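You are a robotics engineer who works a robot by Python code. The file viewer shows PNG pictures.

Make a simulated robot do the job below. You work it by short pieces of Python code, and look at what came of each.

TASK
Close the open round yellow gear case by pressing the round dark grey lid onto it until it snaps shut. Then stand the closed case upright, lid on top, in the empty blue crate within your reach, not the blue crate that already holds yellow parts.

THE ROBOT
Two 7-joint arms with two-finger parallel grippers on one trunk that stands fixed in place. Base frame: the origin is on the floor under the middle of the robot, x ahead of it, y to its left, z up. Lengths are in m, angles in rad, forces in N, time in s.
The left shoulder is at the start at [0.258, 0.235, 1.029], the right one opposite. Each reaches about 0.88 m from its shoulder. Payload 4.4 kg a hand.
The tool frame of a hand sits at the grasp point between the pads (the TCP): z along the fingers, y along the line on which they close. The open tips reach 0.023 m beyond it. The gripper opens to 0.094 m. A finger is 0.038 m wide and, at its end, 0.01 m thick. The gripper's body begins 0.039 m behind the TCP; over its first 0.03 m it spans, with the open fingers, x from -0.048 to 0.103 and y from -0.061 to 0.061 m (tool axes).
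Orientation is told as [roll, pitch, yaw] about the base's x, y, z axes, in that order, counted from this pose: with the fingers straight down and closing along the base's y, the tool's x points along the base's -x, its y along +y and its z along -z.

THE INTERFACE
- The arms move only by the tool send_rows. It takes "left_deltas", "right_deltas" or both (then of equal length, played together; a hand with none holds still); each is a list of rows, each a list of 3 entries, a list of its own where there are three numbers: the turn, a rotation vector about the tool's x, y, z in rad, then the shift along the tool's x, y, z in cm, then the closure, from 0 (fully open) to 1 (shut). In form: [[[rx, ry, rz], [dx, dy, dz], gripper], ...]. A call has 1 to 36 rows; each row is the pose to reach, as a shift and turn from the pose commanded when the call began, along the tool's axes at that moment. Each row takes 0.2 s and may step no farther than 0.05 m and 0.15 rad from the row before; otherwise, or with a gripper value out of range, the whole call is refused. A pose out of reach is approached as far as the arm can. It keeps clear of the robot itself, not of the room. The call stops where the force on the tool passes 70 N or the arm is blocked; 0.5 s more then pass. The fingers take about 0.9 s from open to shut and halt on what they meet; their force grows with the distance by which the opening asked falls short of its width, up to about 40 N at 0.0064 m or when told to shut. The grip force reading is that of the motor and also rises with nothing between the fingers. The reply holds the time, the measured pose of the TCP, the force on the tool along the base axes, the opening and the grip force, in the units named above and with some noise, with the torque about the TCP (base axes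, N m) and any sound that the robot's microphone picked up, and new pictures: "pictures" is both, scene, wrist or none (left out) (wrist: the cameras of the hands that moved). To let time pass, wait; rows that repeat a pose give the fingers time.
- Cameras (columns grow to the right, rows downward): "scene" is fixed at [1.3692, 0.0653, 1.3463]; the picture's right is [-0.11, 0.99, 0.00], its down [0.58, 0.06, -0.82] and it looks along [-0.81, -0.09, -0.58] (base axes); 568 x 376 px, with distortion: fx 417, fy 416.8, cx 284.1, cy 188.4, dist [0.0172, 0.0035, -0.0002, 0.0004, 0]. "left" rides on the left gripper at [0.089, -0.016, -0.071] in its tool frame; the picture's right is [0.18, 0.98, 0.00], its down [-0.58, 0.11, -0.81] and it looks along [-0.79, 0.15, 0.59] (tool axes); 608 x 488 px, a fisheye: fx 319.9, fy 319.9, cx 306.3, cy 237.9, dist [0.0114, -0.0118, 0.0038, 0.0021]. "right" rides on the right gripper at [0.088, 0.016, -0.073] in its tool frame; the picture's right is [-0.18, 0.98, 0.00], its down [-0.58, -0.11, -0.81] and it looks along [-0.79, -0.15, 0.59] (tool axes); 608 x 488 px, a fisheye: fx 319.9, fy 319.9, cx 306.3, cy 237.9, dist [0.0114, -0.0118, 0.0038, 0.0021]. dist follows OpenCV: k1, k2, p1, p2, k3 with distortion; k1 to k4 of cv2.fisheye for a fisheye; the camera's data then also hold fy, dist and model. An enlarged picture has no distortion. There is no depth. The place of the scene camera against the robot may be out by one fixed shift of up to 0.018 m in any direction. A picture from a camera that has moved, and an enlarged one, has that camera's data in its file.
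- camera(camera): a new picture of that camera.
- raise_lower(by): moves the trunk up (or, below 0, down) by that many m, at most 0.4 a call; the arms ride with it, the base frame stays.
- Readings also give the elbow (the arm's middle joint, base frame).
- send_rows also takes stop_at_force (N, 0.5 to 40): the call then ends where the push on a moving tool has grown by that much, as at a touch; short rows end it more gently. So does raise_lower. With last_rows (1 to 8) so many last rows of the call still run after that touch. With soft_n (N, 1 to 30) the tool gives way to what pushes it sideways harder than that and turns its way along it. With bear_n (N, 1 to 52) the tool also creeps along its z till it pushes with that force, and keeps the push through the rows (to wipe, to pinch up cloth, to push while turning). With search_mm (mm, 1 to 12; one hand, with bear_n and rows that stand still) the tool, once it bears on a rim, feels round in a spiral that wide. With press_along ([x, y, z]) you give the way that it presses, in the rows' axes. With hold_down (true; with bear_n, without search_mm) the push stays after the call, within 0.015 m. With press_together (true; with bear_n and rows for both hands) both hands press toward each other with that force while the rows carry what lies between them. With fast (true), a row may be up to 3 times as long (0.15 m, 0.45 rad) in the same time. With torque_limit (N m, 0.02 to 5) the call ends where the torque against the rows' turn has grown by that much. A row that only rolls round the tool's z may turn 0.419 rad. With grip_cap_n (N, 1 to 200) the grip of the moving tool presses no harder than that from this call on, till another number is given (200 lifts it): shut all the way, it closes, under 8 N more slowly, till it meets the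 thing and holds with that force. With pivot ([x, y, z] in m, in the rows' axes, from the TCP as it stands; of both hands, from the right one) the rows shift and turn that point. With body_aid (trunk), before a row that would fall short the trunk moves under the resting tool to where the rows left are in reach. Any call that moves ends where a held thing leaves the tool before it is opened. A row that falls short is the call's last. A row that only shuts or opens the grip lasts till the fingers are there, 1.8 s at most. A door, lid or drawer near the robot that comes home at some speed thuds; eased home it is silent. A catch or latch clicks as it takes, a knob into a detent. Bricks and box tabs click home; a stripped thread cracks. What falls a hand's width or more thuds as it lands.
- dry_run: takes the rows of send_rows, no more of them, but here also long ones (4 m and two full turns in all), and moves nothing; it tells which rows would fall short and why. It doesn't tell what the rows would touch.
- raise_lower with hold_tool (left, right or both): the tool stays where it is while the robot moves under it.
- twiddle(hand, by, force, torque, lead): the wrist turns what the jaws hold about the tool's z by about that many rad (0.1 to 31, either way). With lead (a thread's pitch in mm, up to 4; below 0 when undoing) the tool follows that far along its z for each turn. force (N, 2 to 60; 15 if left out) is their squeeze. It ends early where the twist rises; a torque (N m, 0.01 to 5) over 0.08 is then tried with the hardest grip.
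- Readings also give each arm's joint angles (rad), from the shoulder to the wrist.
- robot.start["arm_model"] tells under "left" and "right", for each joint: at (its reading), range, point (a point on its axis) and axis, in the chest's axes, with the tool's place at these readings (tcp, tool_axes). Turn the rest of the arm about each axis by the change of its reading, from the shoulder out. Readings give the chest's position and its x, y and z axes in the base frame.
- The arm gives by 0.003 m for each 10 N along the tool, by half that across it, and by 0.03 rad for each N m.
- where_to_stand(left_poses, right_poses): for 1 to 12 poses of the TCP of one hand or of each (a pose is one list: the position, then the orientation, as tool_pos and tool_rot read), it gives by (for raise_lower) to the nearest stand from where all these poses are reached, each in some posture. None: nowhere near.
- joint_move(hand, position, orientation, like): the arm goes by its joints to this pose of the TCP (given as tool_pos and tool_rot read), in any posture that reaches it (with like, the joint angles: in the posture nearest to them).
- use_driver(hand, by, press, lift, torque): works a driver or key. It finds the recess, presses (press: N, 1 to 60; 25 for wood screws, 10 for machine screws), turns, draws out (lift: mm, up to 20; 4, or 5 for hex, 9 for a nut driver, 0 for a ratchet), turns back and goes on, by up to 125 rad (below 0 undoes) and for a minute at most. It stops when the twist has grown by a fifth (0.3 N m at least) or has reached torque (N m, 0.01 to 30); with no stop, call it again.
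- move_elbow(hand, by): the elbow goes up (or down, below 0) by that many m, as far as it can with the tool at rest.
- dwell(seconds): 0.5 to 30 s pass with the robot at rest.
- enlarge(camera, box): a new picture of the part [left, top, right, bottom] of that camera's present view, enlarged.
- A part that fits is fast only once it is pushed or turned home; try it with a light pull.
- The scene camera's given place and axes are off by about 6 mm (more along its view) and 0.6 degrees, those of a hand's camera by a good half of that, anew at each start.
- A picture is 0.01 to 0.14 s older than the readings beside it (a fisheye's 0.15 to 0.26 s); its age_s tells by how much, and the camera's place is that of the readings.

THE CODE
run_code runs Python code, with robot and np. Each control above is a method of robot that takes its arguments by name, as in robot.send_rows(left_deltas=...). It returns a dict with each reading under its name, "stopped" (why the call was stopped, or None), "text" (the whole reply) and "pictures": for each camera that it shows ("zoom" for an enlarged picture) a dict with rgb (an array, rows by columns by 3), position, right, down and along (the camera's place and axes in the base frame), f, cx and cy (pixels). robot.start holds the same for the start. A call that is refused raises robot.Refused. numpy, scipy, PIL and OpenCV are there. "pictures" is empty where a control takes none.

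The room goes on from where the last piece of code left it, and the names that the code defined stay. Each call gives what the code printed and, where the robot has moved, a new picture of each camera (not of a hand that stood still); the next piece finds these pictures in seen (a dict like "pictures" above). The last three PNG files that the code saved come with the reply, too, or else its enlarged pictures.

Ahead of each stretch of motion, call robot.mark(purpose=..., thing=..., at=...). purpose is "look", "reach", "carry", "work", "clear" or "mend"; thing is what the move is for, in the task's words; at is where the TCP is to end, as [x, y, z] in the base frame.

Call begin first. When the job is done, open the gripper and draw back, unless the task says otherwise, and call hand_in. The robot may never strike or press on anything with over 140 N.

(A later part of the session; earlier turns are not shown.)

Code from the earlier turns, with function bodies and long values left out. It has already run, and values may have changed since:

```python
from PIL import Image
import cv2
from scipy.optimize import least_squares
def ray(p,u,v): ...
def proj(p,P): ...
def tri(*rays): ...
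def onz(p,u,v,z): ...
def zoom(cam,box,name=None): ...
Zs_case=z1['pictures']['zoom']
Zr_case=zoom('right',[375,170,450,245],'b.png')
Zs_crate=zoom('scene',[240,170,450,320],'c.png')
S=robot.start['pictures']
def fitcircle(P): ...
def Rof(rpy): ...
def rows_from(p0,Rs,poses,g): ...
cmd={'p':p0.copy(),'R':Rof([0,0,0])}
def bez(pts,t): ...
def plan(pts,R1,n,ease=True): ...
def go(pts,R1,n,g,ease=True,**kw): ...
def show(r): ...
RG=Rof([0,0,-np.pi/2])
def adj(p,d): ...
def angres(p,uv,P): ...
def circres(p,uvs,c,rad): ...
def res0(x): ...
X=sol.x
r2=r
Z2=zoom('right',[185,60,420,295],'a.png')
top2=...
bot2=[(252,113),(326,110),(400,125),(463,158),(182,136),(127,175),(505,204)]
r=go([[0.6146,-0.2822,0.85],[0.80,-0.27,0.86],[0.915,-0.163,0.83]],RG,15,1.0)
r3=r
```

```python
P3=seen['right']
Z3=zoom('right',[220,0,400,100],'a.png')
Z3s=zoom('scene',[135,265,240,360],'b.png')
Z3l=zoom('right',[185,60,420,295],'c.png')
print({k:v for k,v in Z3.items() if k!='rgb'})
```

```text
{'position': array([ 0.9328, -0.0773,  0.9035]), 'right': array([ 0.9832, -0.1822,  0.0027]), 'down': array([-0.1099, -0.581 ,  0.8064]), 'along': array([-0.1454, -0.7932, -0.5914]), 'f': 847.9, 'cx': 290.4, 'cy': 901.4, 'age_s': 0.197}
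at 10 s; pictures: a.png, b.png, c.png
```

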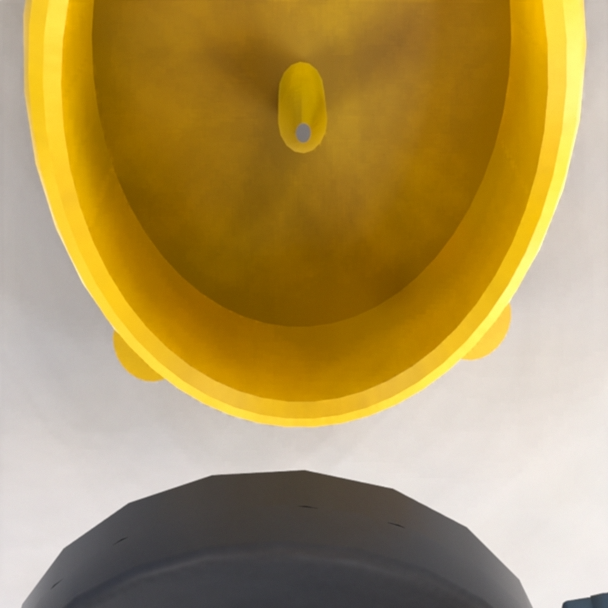

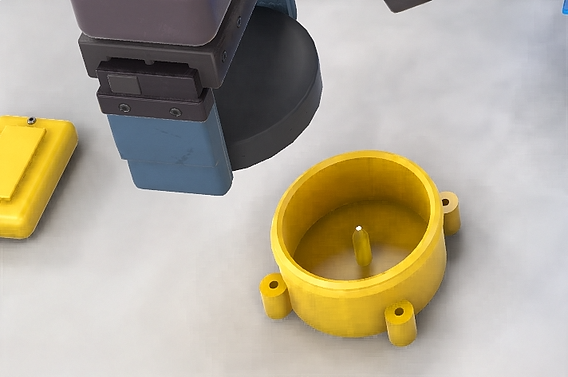

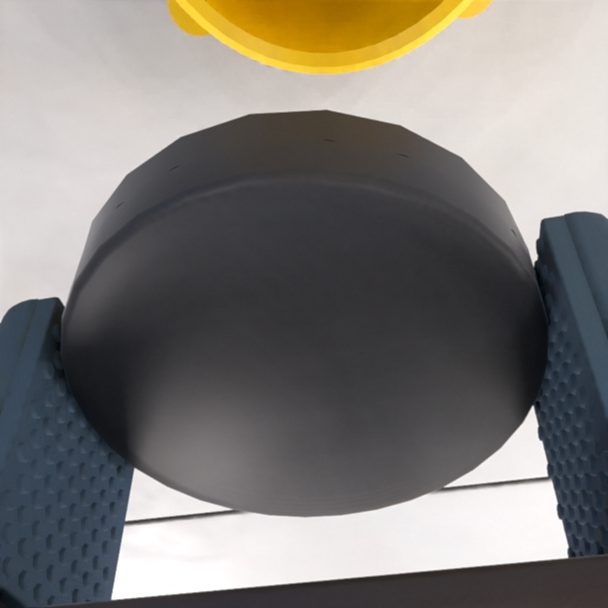

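```python
pt3=np.array(r3['right_tool_pos']);Rt3=Rof(r3['right_tool_rot'])
pt2=np.array(r2['right_tool_pos']);Rt2=Rof(r2['right_tool_rot'])
inn3=[(62,60),(68,140),(95,230),(150,323),(220,381),(300,401),(380,382),(450,325),(510,220),(538,120),(544,40)]
innS=[(168,170),(356,135),(280,75),(250,230)]
innR=[(244,367),(322,290),(275,315),(330,422),(270,408),(355,420)]
def res1(x):
    dr,ds=x[:6],x[6:12];rad=x[27];fw,fy,fz=x[28:31]
    C=x[31:34];ri=x[34];zp=x[35];l=x[36:39];th=x[39];rb=x[40]
    o=[res0(x[:31])]
    Pp=np.r_[C[:2],zp]
    o+=[angres(adj(Z3,dr),(303,133),Pp)/0.002,angres(adj(Zs_case,ds),(265.5,163),Pp)/0.001]
    o+=[circres(adj(Z3,dr),inn3,C,ri)/0.0006,circres(adj(Zs_case,ds),innS,C,ri)/0.0005,circres(adj(Zr_case,dr),innR,C,ri)/0.003]
    L2=pt2+Rt2@l;L3=pt3+Rt3@l
    o+=[circres(adj(Z2,dr),top2,L2,rad)/0.0006,circres(adj(Z2,dr),bot2,L2-[0,0,th],rb)/0.0004,[(L2[2]-x[26])/0.0005,l[1]/0.0004,(L2[1]-x[25])/0.001,(rb-rad-0.0003)/0.0002,(L2[2]-th-x[20])/0.001]]
    o+=[circres(adj(Z3s,ds),[(232,171),(281,150),(305,127),(320,100)],L3-[0,0,th],rb)/0.001]
    o.append(angres(adj(Z3s,ds),(180,192),pt3+Rt3@np.array([0,0.0486,fz]))/0.002)
    return np.concatenate(o)
sol=least_squares(res1,np.r_[X[:31],0.931,-0.11,0.748,0.032,0.74,0,0,0.012,0.016,0.0405],x_scale=0.001);X1=sol.x
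print(sol.cost,X1,np.sqrt(np.diag(np.linalg.inv(sol.jac.T@sol.jac))),sep='\n')
print('case',X1[31:36],'lid in hand',X1[36:])
print(res1(X1)[len(res0(X1[:31])):].round(1))
print('outer',fitcircle([onz(adj(Z3,X1[:6]),u,v,X1[33]-0.002) for u,v in [(24,40),(35,160),(80,283),(180,392),(300,427),(420,390),(540,250),(585,40)]]))
def draw(p,circs,name):
    im=np.ascontiguousarray(p['rgb'].copy())
    for c_,rr,col in circs:
        a=np.linspace(0,2*np.pi,90)
        for u,v in proj(p,np.c_[c_[0]+rr*np.cos(a),c_[1]+rr*np.sin(a),np.full(90,c_[2])]):
            if abs(u)<3000 and abs(v)<3000: cv2.circle(im,(int(round(u)),int(round(v))),1,col,-1)
    Image.fromarray(im).save(name)
L3=pt3+Rt3@X1[36:39]
cs=[(X1[31:34],X1[34],(255,0,0)),(L3,X1[27],(0,255,0)),(L3-[0,0,X1[39]],X1[40],(0,255,255))]
draw(adj(Z3,X1[:6]),cs,'a.png');draw(adj(Z3s,X1[6:12]),cs,'b.png')
```

```text
22.449175356325007
[-0.0017 -0.0018  0.0002 -0.0019  0.0064  0.0086  0.0122 -0.0076 -0.0035 -0.0041 -0.0022  0.0032 -0.0006  0.0023  0.0018 -0.0045  0.0028 -0.0052  0.5998
 -0.404   0.7168  0.5508 -0.351   0.7149  0.615  -0.2811  0.7323  0.0395  0.0181  0.0473  0.0228  0.929  -0.1093  0.7499  0.0319  0.7424  0.0023 -0.0005
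  0.0104  0.0155  0.0398]
[0.0004 0.0006 0.001  0.0017 0.0022 0.0025 0.0024 0.003  0.003  0.0032 0.0027 0.0028 0.0018 0.0017 0.0017 0.0035 0.003  0.003  0.0006 0.0011 0.0012 0.0007
 0.001  0.0013 0.0004 0.0006 0.001  0.0003 0.0003 0.0004 0.0007 0.0004 0.0007 0.0014 0.0002 0.0019 0.0007 0.0003 0.001  0.0007 0.0003]
case [ 0.929  -0.1093  0.7499  0.0319  0.7424] lid in hand [ 0.0023 -0.0005  0.0104  0.0155  0.0398]
[ 0.   0.4 -0.1 -0.2 -0.1  0.2  0.7  0.2 -0.7 -0.4  0.5  1.   0.8 -0.3 -1.3 -0.3  0.6  0.   0.3 -0.6 -0.2 -0.1 -0.4 -0.1  0.1 -0.2  0.1  0.3 -0.2 -0.4  0.3
  0.1  1.3 -0.  -0.1  0.1  0.2  0.5 -0.5 -0.3  0.2 -0.2  0.   0.2  0.2  0.2 -0.3  0.8 -1.3 -0.3 -0.1  0.5 -0.2 -0.4 -0.6 -0.1 -0.2  1.2 -0.4]
outer (array([ 0.9291, -0.1094]), np.float64(0.0753), np.float64(0.00011))
at 10 s; pictures: a.png, b.png
```

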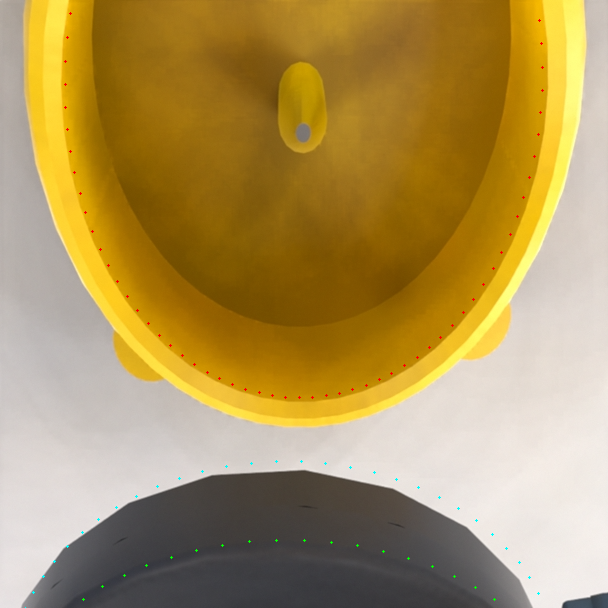

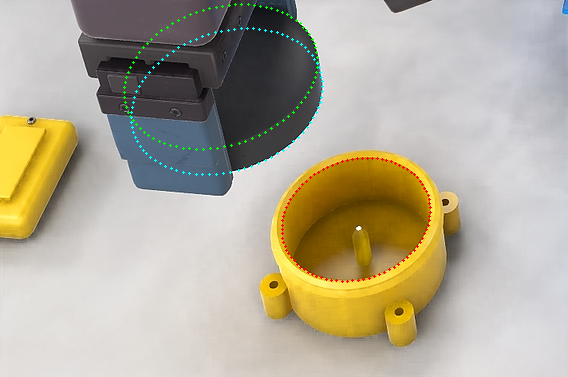

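```python
cmd['p']=pt3.copy();cmd['R']=Rof([0,-0.002,-1.568])
RG=Rof([0,0,-1.568])
robot.mark(purpose='carry',thing='round dark grey lid',at=[0.9295,-0.1112,0.785])
r=go([[0.9295,-0.1112,0.82],[0.9295,-0.1112,0.785]],RG,7,1.0)
r4=r
Z4=zoom('right',[185,30,420,265],'a.png')
Z4s=zoom('scene',[160,280,255,360],'b.png')
```

```text
time_s: 11.9
right_tool_pos: [0.929, -0.1096, 0.7838]
right_tool_rot: [0.0, -0.002, -1.568]
right_contact_force: [0.2, -0.3, -0.1]
right_torque: [-0.01, -0.02, 0.0]
right_opening: 0.079
right_gripper_force: 39.7
right_joint angles: [2.016, 0.621, -0.972, 0.808, -1.934, 1.6, -0.993]
right_elbow: [0.6247, -0.2725, 0.9458]
right joints allow a turn about the tool's z of: [4.189, -1.92]
chest position: [0.2072, -0.0001, 1.0332]
stopped: None
at 12 s; pictures: scene, right, a.png, b.png
```

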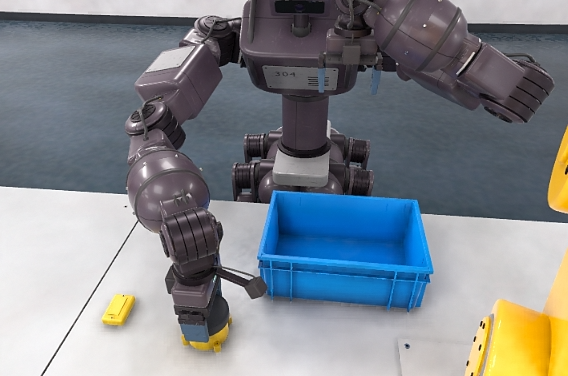

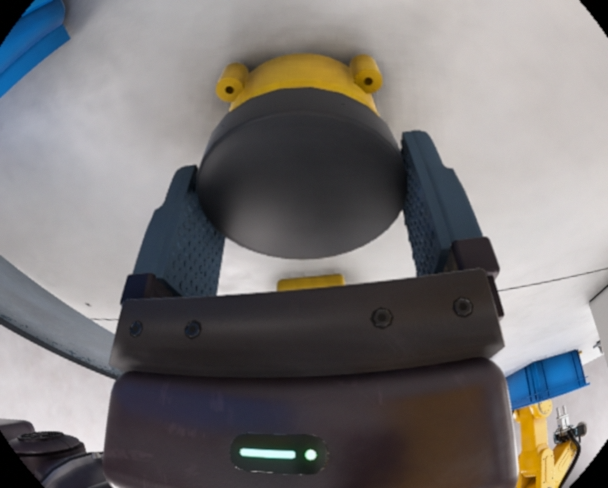

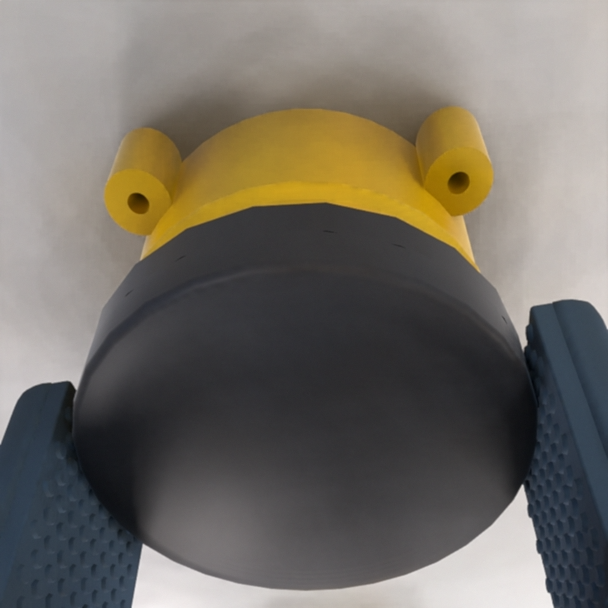

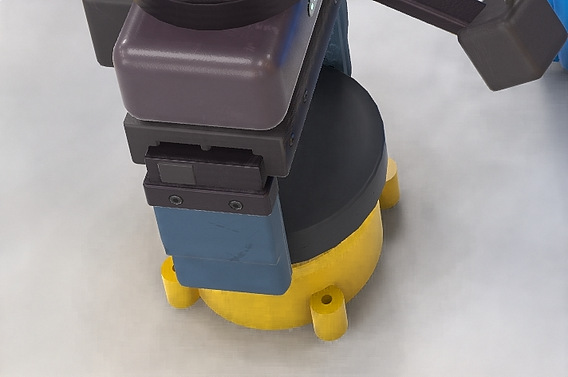

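```python
pt4=np.array(r4['right_tool_pos']);Rt4=Rof(r4['right_tool_rot'])
top4=[(73,425),(537,420),(305,590),(310,265),(142,543),(220,578),(390,579),(470,541),(520,484)]
bot4=[(253,206),(324,203),(395,217),(457,249),(187,229),(135,264),(497,292)]
base4=[(305,109),(250,119),(205,140),(360,118),(400,136),(185,158)]
baseS=[(210,310),(235,323),(270,329),(300,326),(355,295),(375,268),(382,240)]
botS4=[(293,263),(323,252),(350,232),(372,209),(385,182)]
def res2(x):
    dr,ds=x[:6],x[6:12];rad=x[27];fw,fy,fz=x[28:31]
    C=x[31:34];l=x[36:39];th=x[39];rb=x[40]
    ro,rl,al,zl,zt=x[41:46]; L4=x[46:49]; d4=x[49:52]
    o=[res1(x[:41]),d4/0.0005,(L4-(pt4+Rt4@l))/0.0006,[(zt-x[20])/0.001]]
    A=adj(Z4,dr+np.r_[d4,0,0,0]);B=adj(Z4s,ds)
    lug=lambda k:np.r_[C[0]+rl*np.cos(al+k*np.pi/2),C[1]+rl*np.sin(al+k*np.pi/2),zl]
    o+=[angres(A,(458,182),lug(0))/0.002,angres(A,(138,204),lug(1))/0.002]
    Sx=adj(Zs_case,ds)
    o+=[angres(Sx,(316.5,269),lug(0))/0.0007,angres(Sx,(157.5,235),lug(-1))/0.0007,angres(Sx,(375,130),lug(1))/0.0007]
    o+=[circres(A,top4,L4,rad)/0.0006,circres(A,bot4,L4-[0,0,th],rb)/0.0004,circres(B,botS4,L4-[0,0,th],rb)/0.0006]
    o+=[circres(A,base4,np.r_[C[:2],zt],ro)/0.0005,circres(B,baseS,np.r_[C[:2],zt],ro)/0.0007]
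    return np.concatenate(o)
sol=least_squares(res2,np.r_[X1,0.0375,0.043,0.65,0.733,0.715,pt4+Rt4@X1[36:39],0,0,0],x_scale=0.001);X2=sol.x
print(sol.cost,'case',X2[31:36],'lid in hand',X2[36:41],'ro,rl,al,zl,zt',X2[41:46],'lid',X2[46:49],X2[49:])
print(res2(X2)[len(res1(X2[:41])):].round(1))
L4=X2[46:49];C=X2[31:34]
cs=[(C,X2[41],(255,0,0)),(np.r_[C[:2],X2[45]],X2[41],(255,0,255)),(L4,X2[27],(0,255,0)),(L4-[0,0,X2[39]],X2[40],(0,255,255))]
draw(adj(Z4,X2[:6]),cs,'a.png');draw(adj(Z4s,X2[6:12]),cs,'b.png')
```

```text
31.609706605700406 case [ 0.9288 -0.1091  0.7503  0.0319  0.7429] lid in hand [ 0.0025 -0.0005  0.0102  0.0154  0.0398] ro,rl,al,zl,zt [0.0365 0.0408 0.6679 0.7326 0.7173] lid [ 0.9284 -0.108   0.7744] [ 0.001  -0.001  -0.0001]
[ 2.  -2.  -0.2 -0.1 -1.4  1.3  0.2 -0.2 -0.2  0.1 -0.2 -0.3  0.2  0.5 -0.1 -0.3 -0.2 -0.5  0.3 -0.3  0.2  0.2  0.   0.1  0.3 -0.4  0.2 -0.1  0.5 -0.  -0.6
 -0.1 -0.5 -0.3  0.2 -0.4  0.1 -0.   0.4  0.6 -0.5  0.4  0.8  0.1 -0.1  0.5 -0.2 -0.1  0.3  0.4 -0.2 -0.4  0.1 -0.1  0.  -0.6]
at 12 s; pictures: a.png, b.png
```

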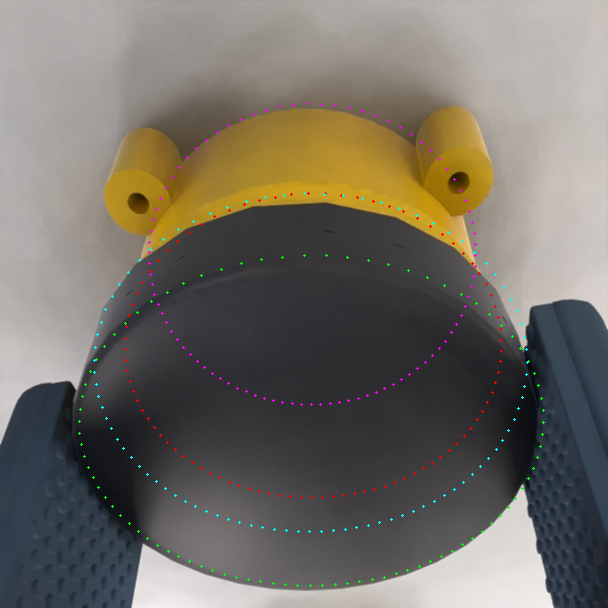

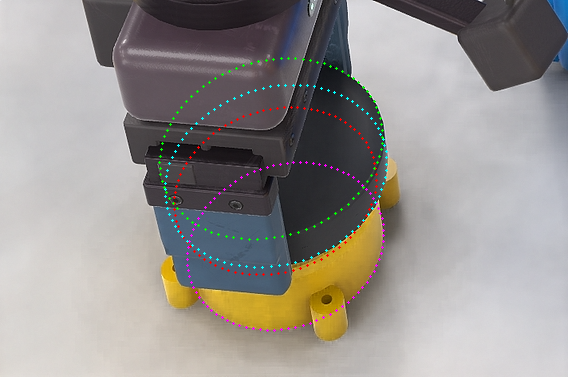

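```python
robot.mark(purpose='work',thing='round dark grey lid',at=[0.9294,-0.1107,0.760])
q=cmd['p']+np.array([0.0004,-0.0011,0])
r=go([q+[0,0,-0.002],q+[0,0,-0.004],q+[0,0,-0.025]],RG,10,1.0,ease=False,stop_at_force=8)
r5=r
Z5=zoom('right',[185,30,420,265],'a.png')
Z5s=zoom('scene',[160,280,255,360],'b.png')
```

```text
time_s: 14.2
right_tool_pos: [0.9277, -0.1113, 0.7694]
right_tool_rot: [0.0, -0.002, -1.568]
right_contact_force: [0.1, 0.3, 2.0]
right_torque: [-0.05, 0.0, -0.03]
right_opening: 0.079
right_gripper_force: 39.4
right_joint angles: [2.002, 0.616, -0.979, 0.791, -1.937, 1.578, -1.004]
right_elbow: [0.6251, -0.2747, 0.9412]
right joints allow a turn about the tool's z of: [4.189, -1.92]
chest position: [0.207, -0.0002, 1.0332]
heard: snap
stopped in row 9 (right hand): the force on the tool changed by as much as was asked; the commanded pose now lies on the row's line, as far along as the tool got
stopped: stopped in row 9 (right hand): the force on the tool changed by as much as was asked; the commanded pose now lies on the row's line, as far along as the tool got
at 14 s; pictures: scene, right, a.png, b.png
```

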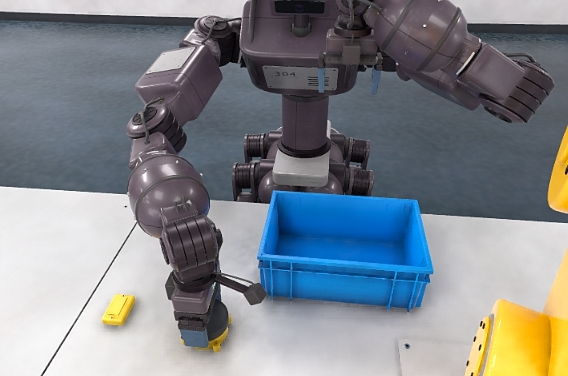

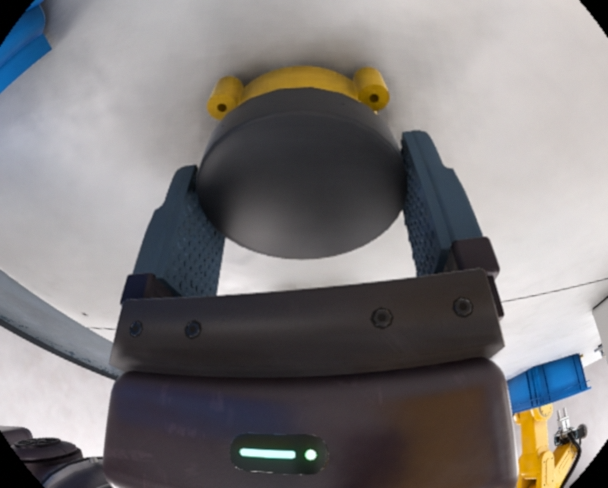

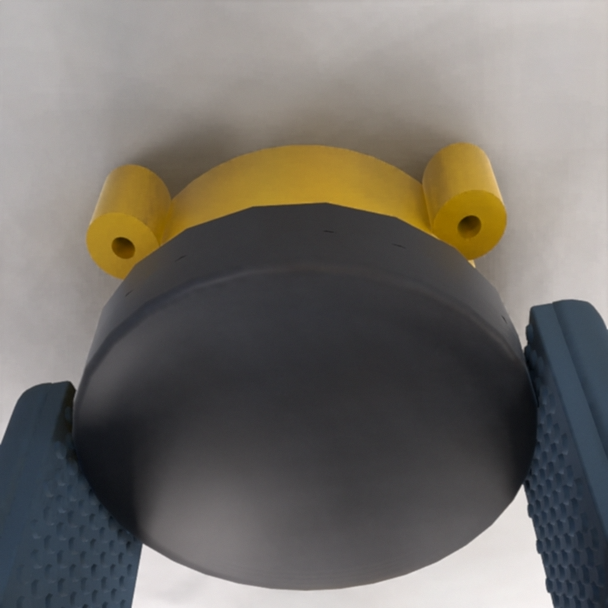

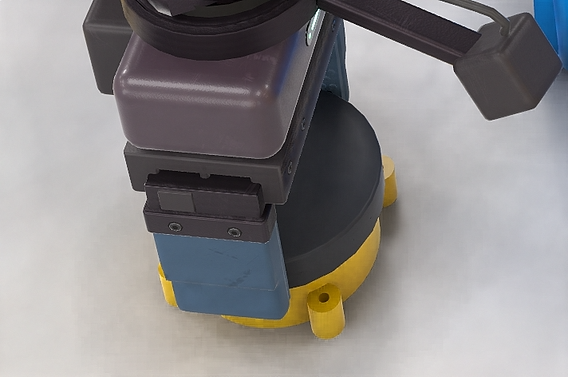

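```python
robot.mark(purpose='work',thing='round dark grey lid',at=[0.928,-0.111,0.767])
r=go([cmd['p']],cmd['R'],6,1.0,bear_n=25)
r6=r
Z6=zoom('right',[185,30,420,265],'a.png')
Z6s=zoom('scene',[160,280,255,360],'b.png')
```

```text
time_s: 15.6
right_tool_pos: [0.9276, -0.1113, 0.7694]
right_tool_rot: [0.002, -0.002, -1.568]
right_contact_force: [-1.1, -3.2, 26.1]
right_mean force: [-0.45, -2.42, 19.56]
right_torque: [-0.07, 0.21, -0.03]
right_opening: 0.079
right_gripper_force: 40.3
right_joint angles: [2.002, 0.609, -0.981, 0.775, -1.936, 1.571, -1.012]
right_elbow: [0.625, -0.2679, 0.9414]
right joints allow a turn about the tool's z of: [4.189, -1.92]
chest position: [0.2063, 0.0006, 1.0332]
stopped: None
at 16 s; pictures: scene, a.png, b.png
```

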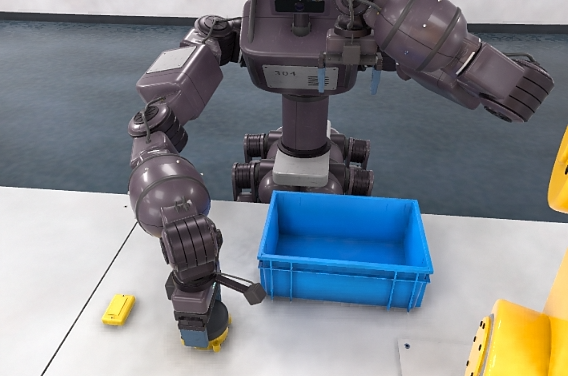

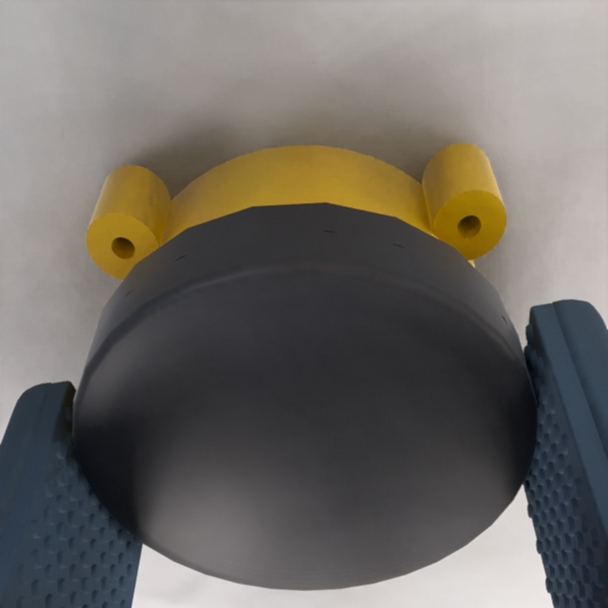

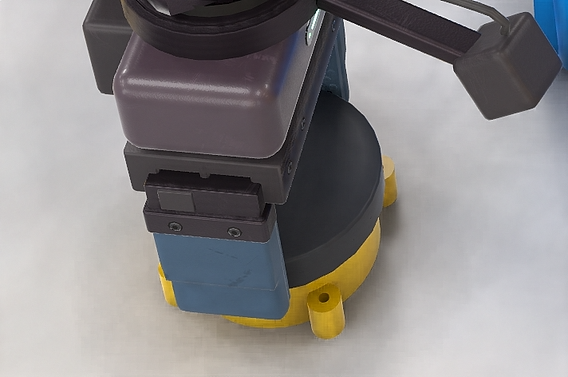

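```python
robot.mark(purpose='carry',thing='closed gear case',at=[0.9276,-0.1113,0.792])
r=go([cmd['p']+[0,0,0.024]],cmd['R'],4,1.0)
r7=r
Z7=zoom('right',[185,30,420,265],'a.png')
Z7s=zoom('scene',[160,270,255,360],'b.png')
```

```text
time_s: 17.5
right_tool_pos: [0.9284, -0.1104, 0.7801]
right_tool_rot: [0.0, -0.002, -1.568]
right_contact_force: [0.3, 0.2, -0.1]
right_torque: [-0.03, 0.0, 0.03]
right_opening: 0.079
right_gripper_force: 40.3
right_joint angles: [2.012, 0.625, -0.981, 0.81, -1.929, 1.593, -0.993]
right_elbow: [0.6216, -0.2768, 0.9462]
right joints allow a turn about the tool's z of: [4.189, -1.92]
chest position: [0.2088, -0.0, 1.032]
stopped: None
at 18 s; pictures: scene, right, a.png, b.png
```

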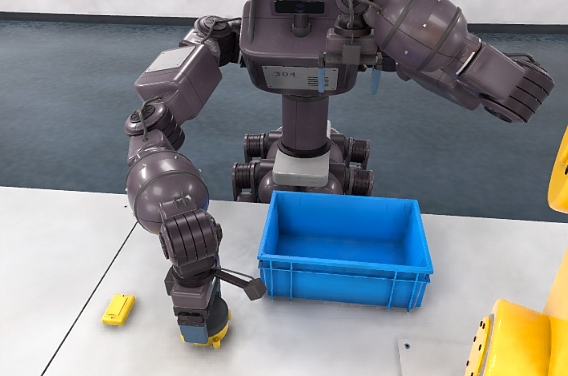

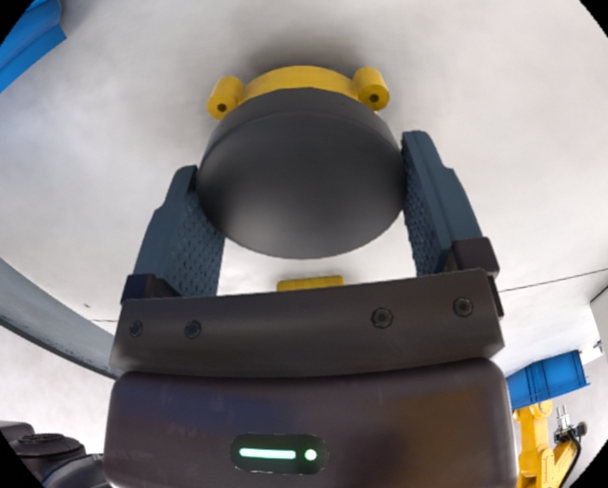

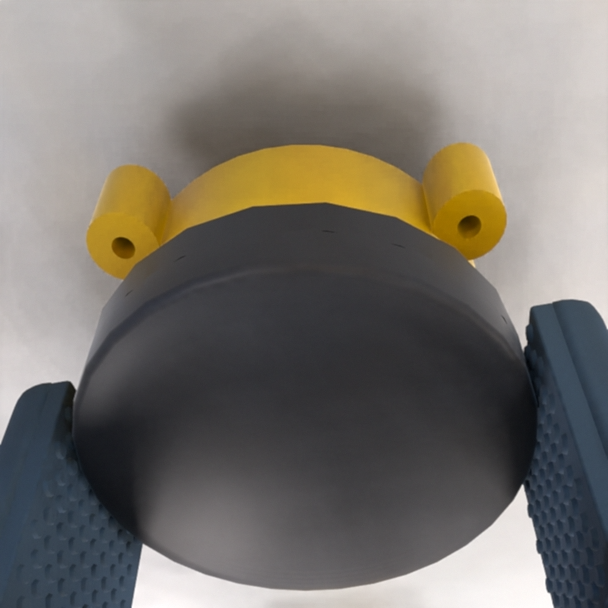

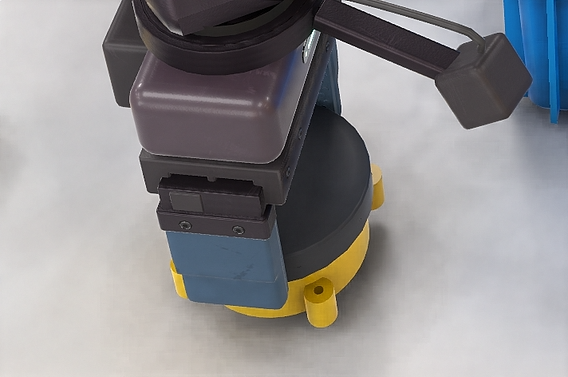

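```python
cmd['p']=np.array(r7['right_tool_pos']);cmd['R']=Rof(r7['right_tool_rot'])
Sc=adj(Zs_crate,X2[6:12])
cr=tri(ray(Sc,104,52),ray(adj(S['right'],X2[:6]),503,112));cl=tri(ray(Sc,466,75),ray(adj(S['left'],X2[12:18]),419,153));print(cr,cl)
zr=(cr[0][2]+cl[0][2])/2
print([onz(Sc,u,v,zr) for u,v in [(104,52),(466,75),(505,254),(64,219)]])
pts=[[0.925,-0.11,0.95],[0.90,-0.09,0.95],[0.76,0.075,0.96],[0.746,0.09,0.895]]
ps=plan(pts,cmd['R'],18)
mn=9
for p,_ in plan(pts,cmd['R'],80):
    dx=max(p[0]-0.85,0);dy=max(-0.04-p[1],0)
    d=np.hypot(dx,dy) if dx+dy>0 else max(min(0.833-p[0],p[1]+0.02),0)
    mn=min(mn,np.hypot(max(d-0.05,0),max(p[2]-0.054-zr,0)))
dr_=robot.dry_run(right_deltas=rows_from(cmd['p'],cmd['R'],ps+[(np.array([0.746,0.09,0.765]),cmd['R'])],1))['text']
print(mn,dr_)
if mn>0.02 and 'every row' in dr_:
    robot.mark(purpose='carry',thing='closed gear case',at=pts[-1])
    r=go(pts,cmd['R'],18,1.0);r8=r
```

```text
(array([ 0.6415, -0.03  ,  0.8236]), [0.0018372705595311688, 0.0018372705595311415]) (array([0.649 , 0.2725, 0.8284]), [0.002454876020454722, 0.002454876020454707])
[array([ 0.6433, -0.028 ,  0.826 ]), array([0.6439, 0.276 , 0.826 ]), array([0.846 , 0.2725, 0.826 ]), array([ 0.845 , -0.0299,  0.826 ])]
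0.03757259641413921 every row is in reach
time_s: 22.2
right_tool_pos: [0.7474, 0.0895, 0.8966]
right_tool_rot: [0.0, -0.002, -1.568]
right_contact_force: [0.1, 0.3, -0.5]
right_torque: [0.0, -0.01, 0.03]
right_opening: 0.079
right_gripper_force: 39.6
right_joint angles: [2.199, 0.562, -1.141, 1.421, -1.682, 1.737, -0.25]
right_elbow: [0.6329, -0.2312, 1.0026]
right joints allow a turn about the tool's z of: [3.316, -2.618]
chest position: [0.2083, -0.0, 1.0324]
stopped: None
at 22 s; pictures: scene, right
```

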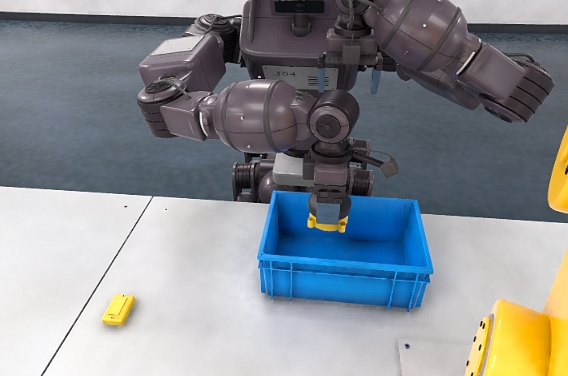

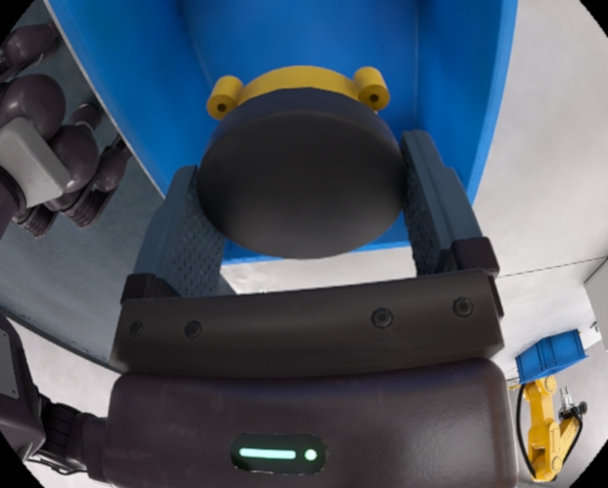

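```python
A=adj(seen['right'],X2[:6])
a_,b_=onz(A,104,110,0.826),onz(A,508,70,0.826);print(a_,b_)
if abs((a_[0]+b_[0])/2-0.747)<0.012:
    robot.mark(purpose='carry',thing='closed gear case',at=[0.746,0.09,0.772])
    r=go([[0.746,0.09,0.795]],cmd['R'],7,1.0,pictures='none')
    if not r['stopped'] and np.linalg.norm(r['right_contact_force'])<4:
        r=go([[0.746,0.09,0.76]],cmd['R'],10,1.0,ease=False,stop_at_force=4)
    r9=r
```

```text
[0.6415 0.1257 0.826 ] [0.854  0.1099 0.826 ]
time_s: 24.1
right_tool_pos: [0.7473, 0.09, 0.798]
right_tool_rot: [0.0, -0.002, -1.568]
right_contact_force: [0.4, 0.8, -0.6]
right_torque: [-0.01, 0.03, 0.0]
right_opening: 0.079
right_gripper_force: 39.6
right_joint angles: [2.075, 0.536, -1.216, 1.401, -1.787, 1.607, -0.269]
right_elbow: [0.6278, -0.2366, 0.9535]
right joints allow a turn about the tool's z of: [3.491, -2.618]
chest position: [0.2084, -0.0, 1.0324]
stopped: None
time_s: 26.5
right_tool_pos: [0.7465, 0.0903, 0.773]
right_tool_rot: [0.0, -0.002, -1.568]
right_contact_force: [-0.3, -0.4, 0.7]
right_torque: [0.0, 0.01, -0.01]
right_opening: 0.079
right_gripper_force: 39.8
right_joint angles: [2.049, 0.525, -1.236, 1.386, -1.812, 1.574, -0.278]
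right_elbow: [0.6243, -0.2341, 0.945]
right joints allow a turn about the tool's z of: [3.491, -2.618]
chest position: [0.2083, -0.0, 1.0323]
stopped in row 9 (right hand): the force on the tool changed by as much as was asked; the commanded pose now lies on the row's line, as far along as the tool got
stopped: stopped in row 9 (right hand): the force on the tool changed by as much as was asked; the commanded pose now lies on the row's line, as far along as the tool got
at 26 s; pictures: scene, right
```

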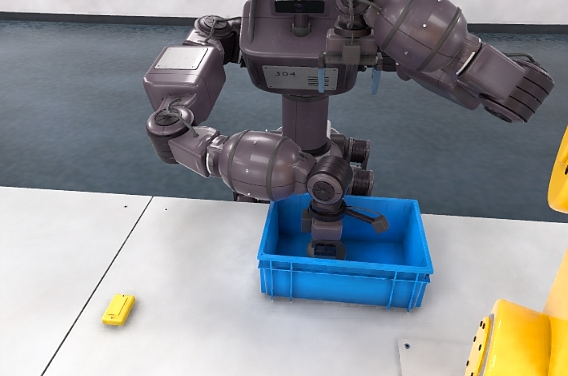

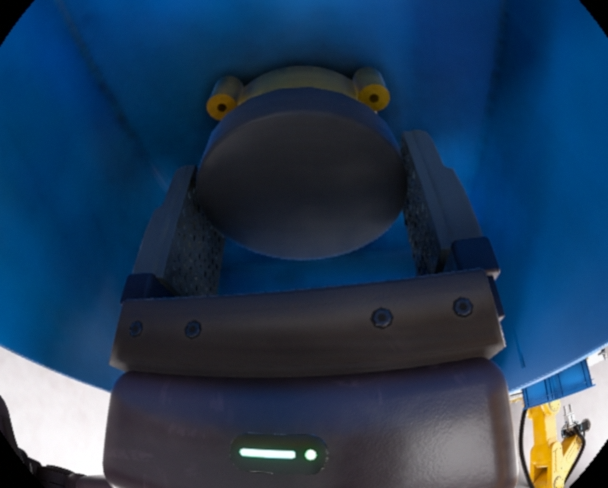

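```python
pts=[[0.7465,0.09,0.92],[0.7465,0.08,0.97],[0.73,-0.06,0.97]]
t=robot.dry_run(right_deltas=rows_from(cmd['p'],cmd['R'],plan(pts,cmd['R'],12),0))['text'];print(t)
if 'every row' in t:
    robot.mark(purpose='clear',thing='closed gear case',at=pts[-1])
    r=go([cmd['p']],cmd['R'],1,0.0,pictures='none')
    if r['right_opening']>0.09:
        r=go(pts,cmd['R'],12,0.0)
        zoom('scene',[280,215,380,285],'a.png')
        Pl=robot.camera(camera='left')['pictures']['left']
        u,v=proj(Pl,[0.7465,0.092,0.745])[0]
        zoom('left',[int(u-50),int(v-50),int(u+50),int(v+50)],'b.png')
```

```text
every row is in reach
time_s: 27.0
right_tool_pos: [0.7465, 0.0903, 0.773]
right_tool_rot: [0.0, -0.002, -1.568]
right_contact_force: [-0.7, 0.1, 0.1]
right_mean force: [-0.26, 0.38, -0.01]
right_torque: [-0.01, -0.01, -0.02]
right_opening: 0.0938
right_gripper_force: 0.1
right_joint angles: [2.047, 0.525, -1.236, 1.386, -1.812, 1.574, -0.278]
right_elbow: [0.6243, -0.2341, 0.945]
right joints allow a turn about the tool's z of: [3.491, -2.618]
chest position: [0.2084, -0.0, 1.0324]
stopped: None
time_s: 29.9
right_tool_pos: [0.7311, -0.06, 0.9693]
right_tool_rot: [0.0, -0.002, -1.568]
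right_contact_force: [0.5, -0.3, -0.3]
right_torque: [0.05, -0.01, 0.01]
right_opening: 0.0938
right_gripper_force: 0.0
right_joint angles: [2.264, 0.984, -1.15, 1.744, -1.464, 1.752, -0.29]
right_elbow: [0.6024, -0.3766, 1.0661]
right joints allow a turn about the tool's z of: [3.316, -2.618]
chest position: [0.2083, -0.0, 1.0325]
stopped: None
at 30 s; pictures: scene, right, a.png, b.png
```

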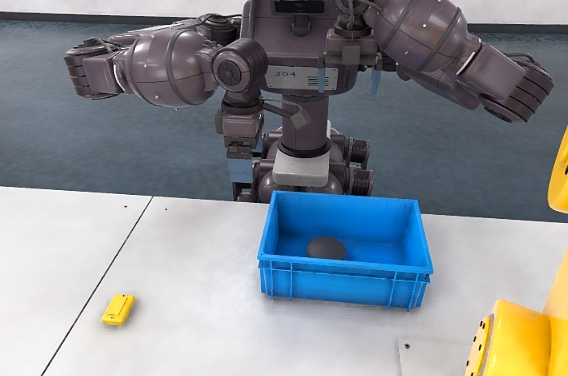

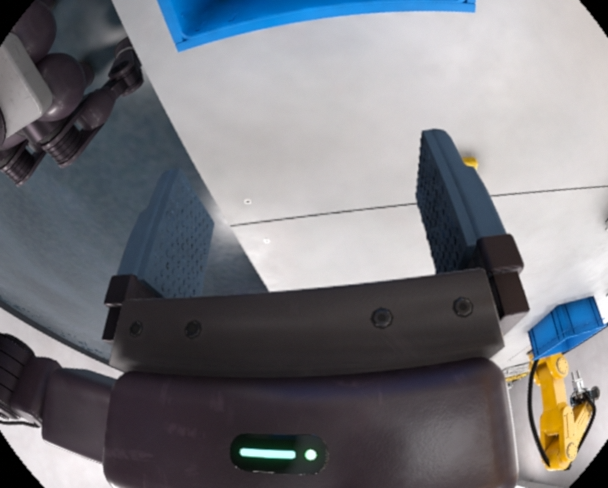

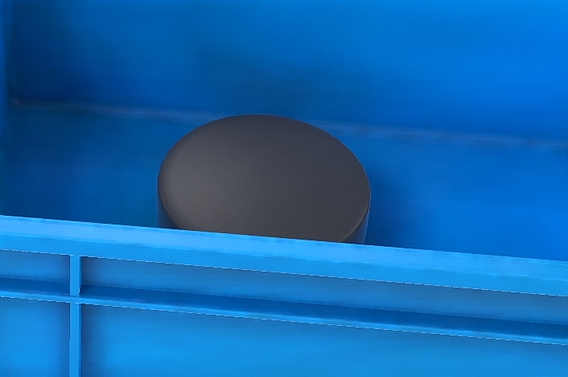

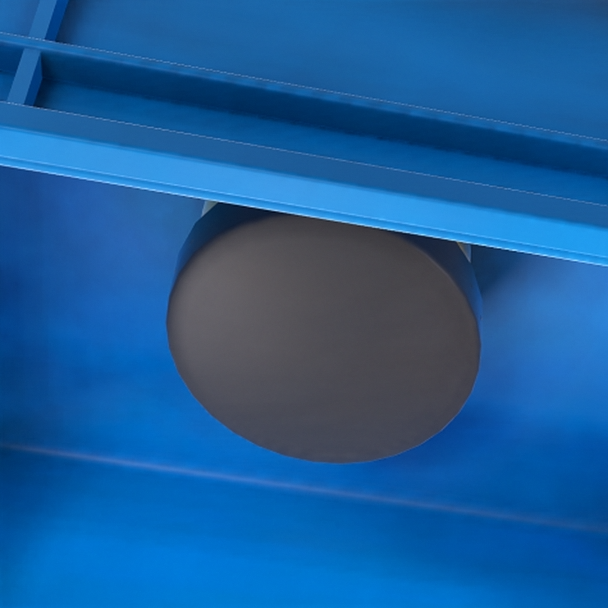

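Request:
hand_in()

```text
Handed in.
```

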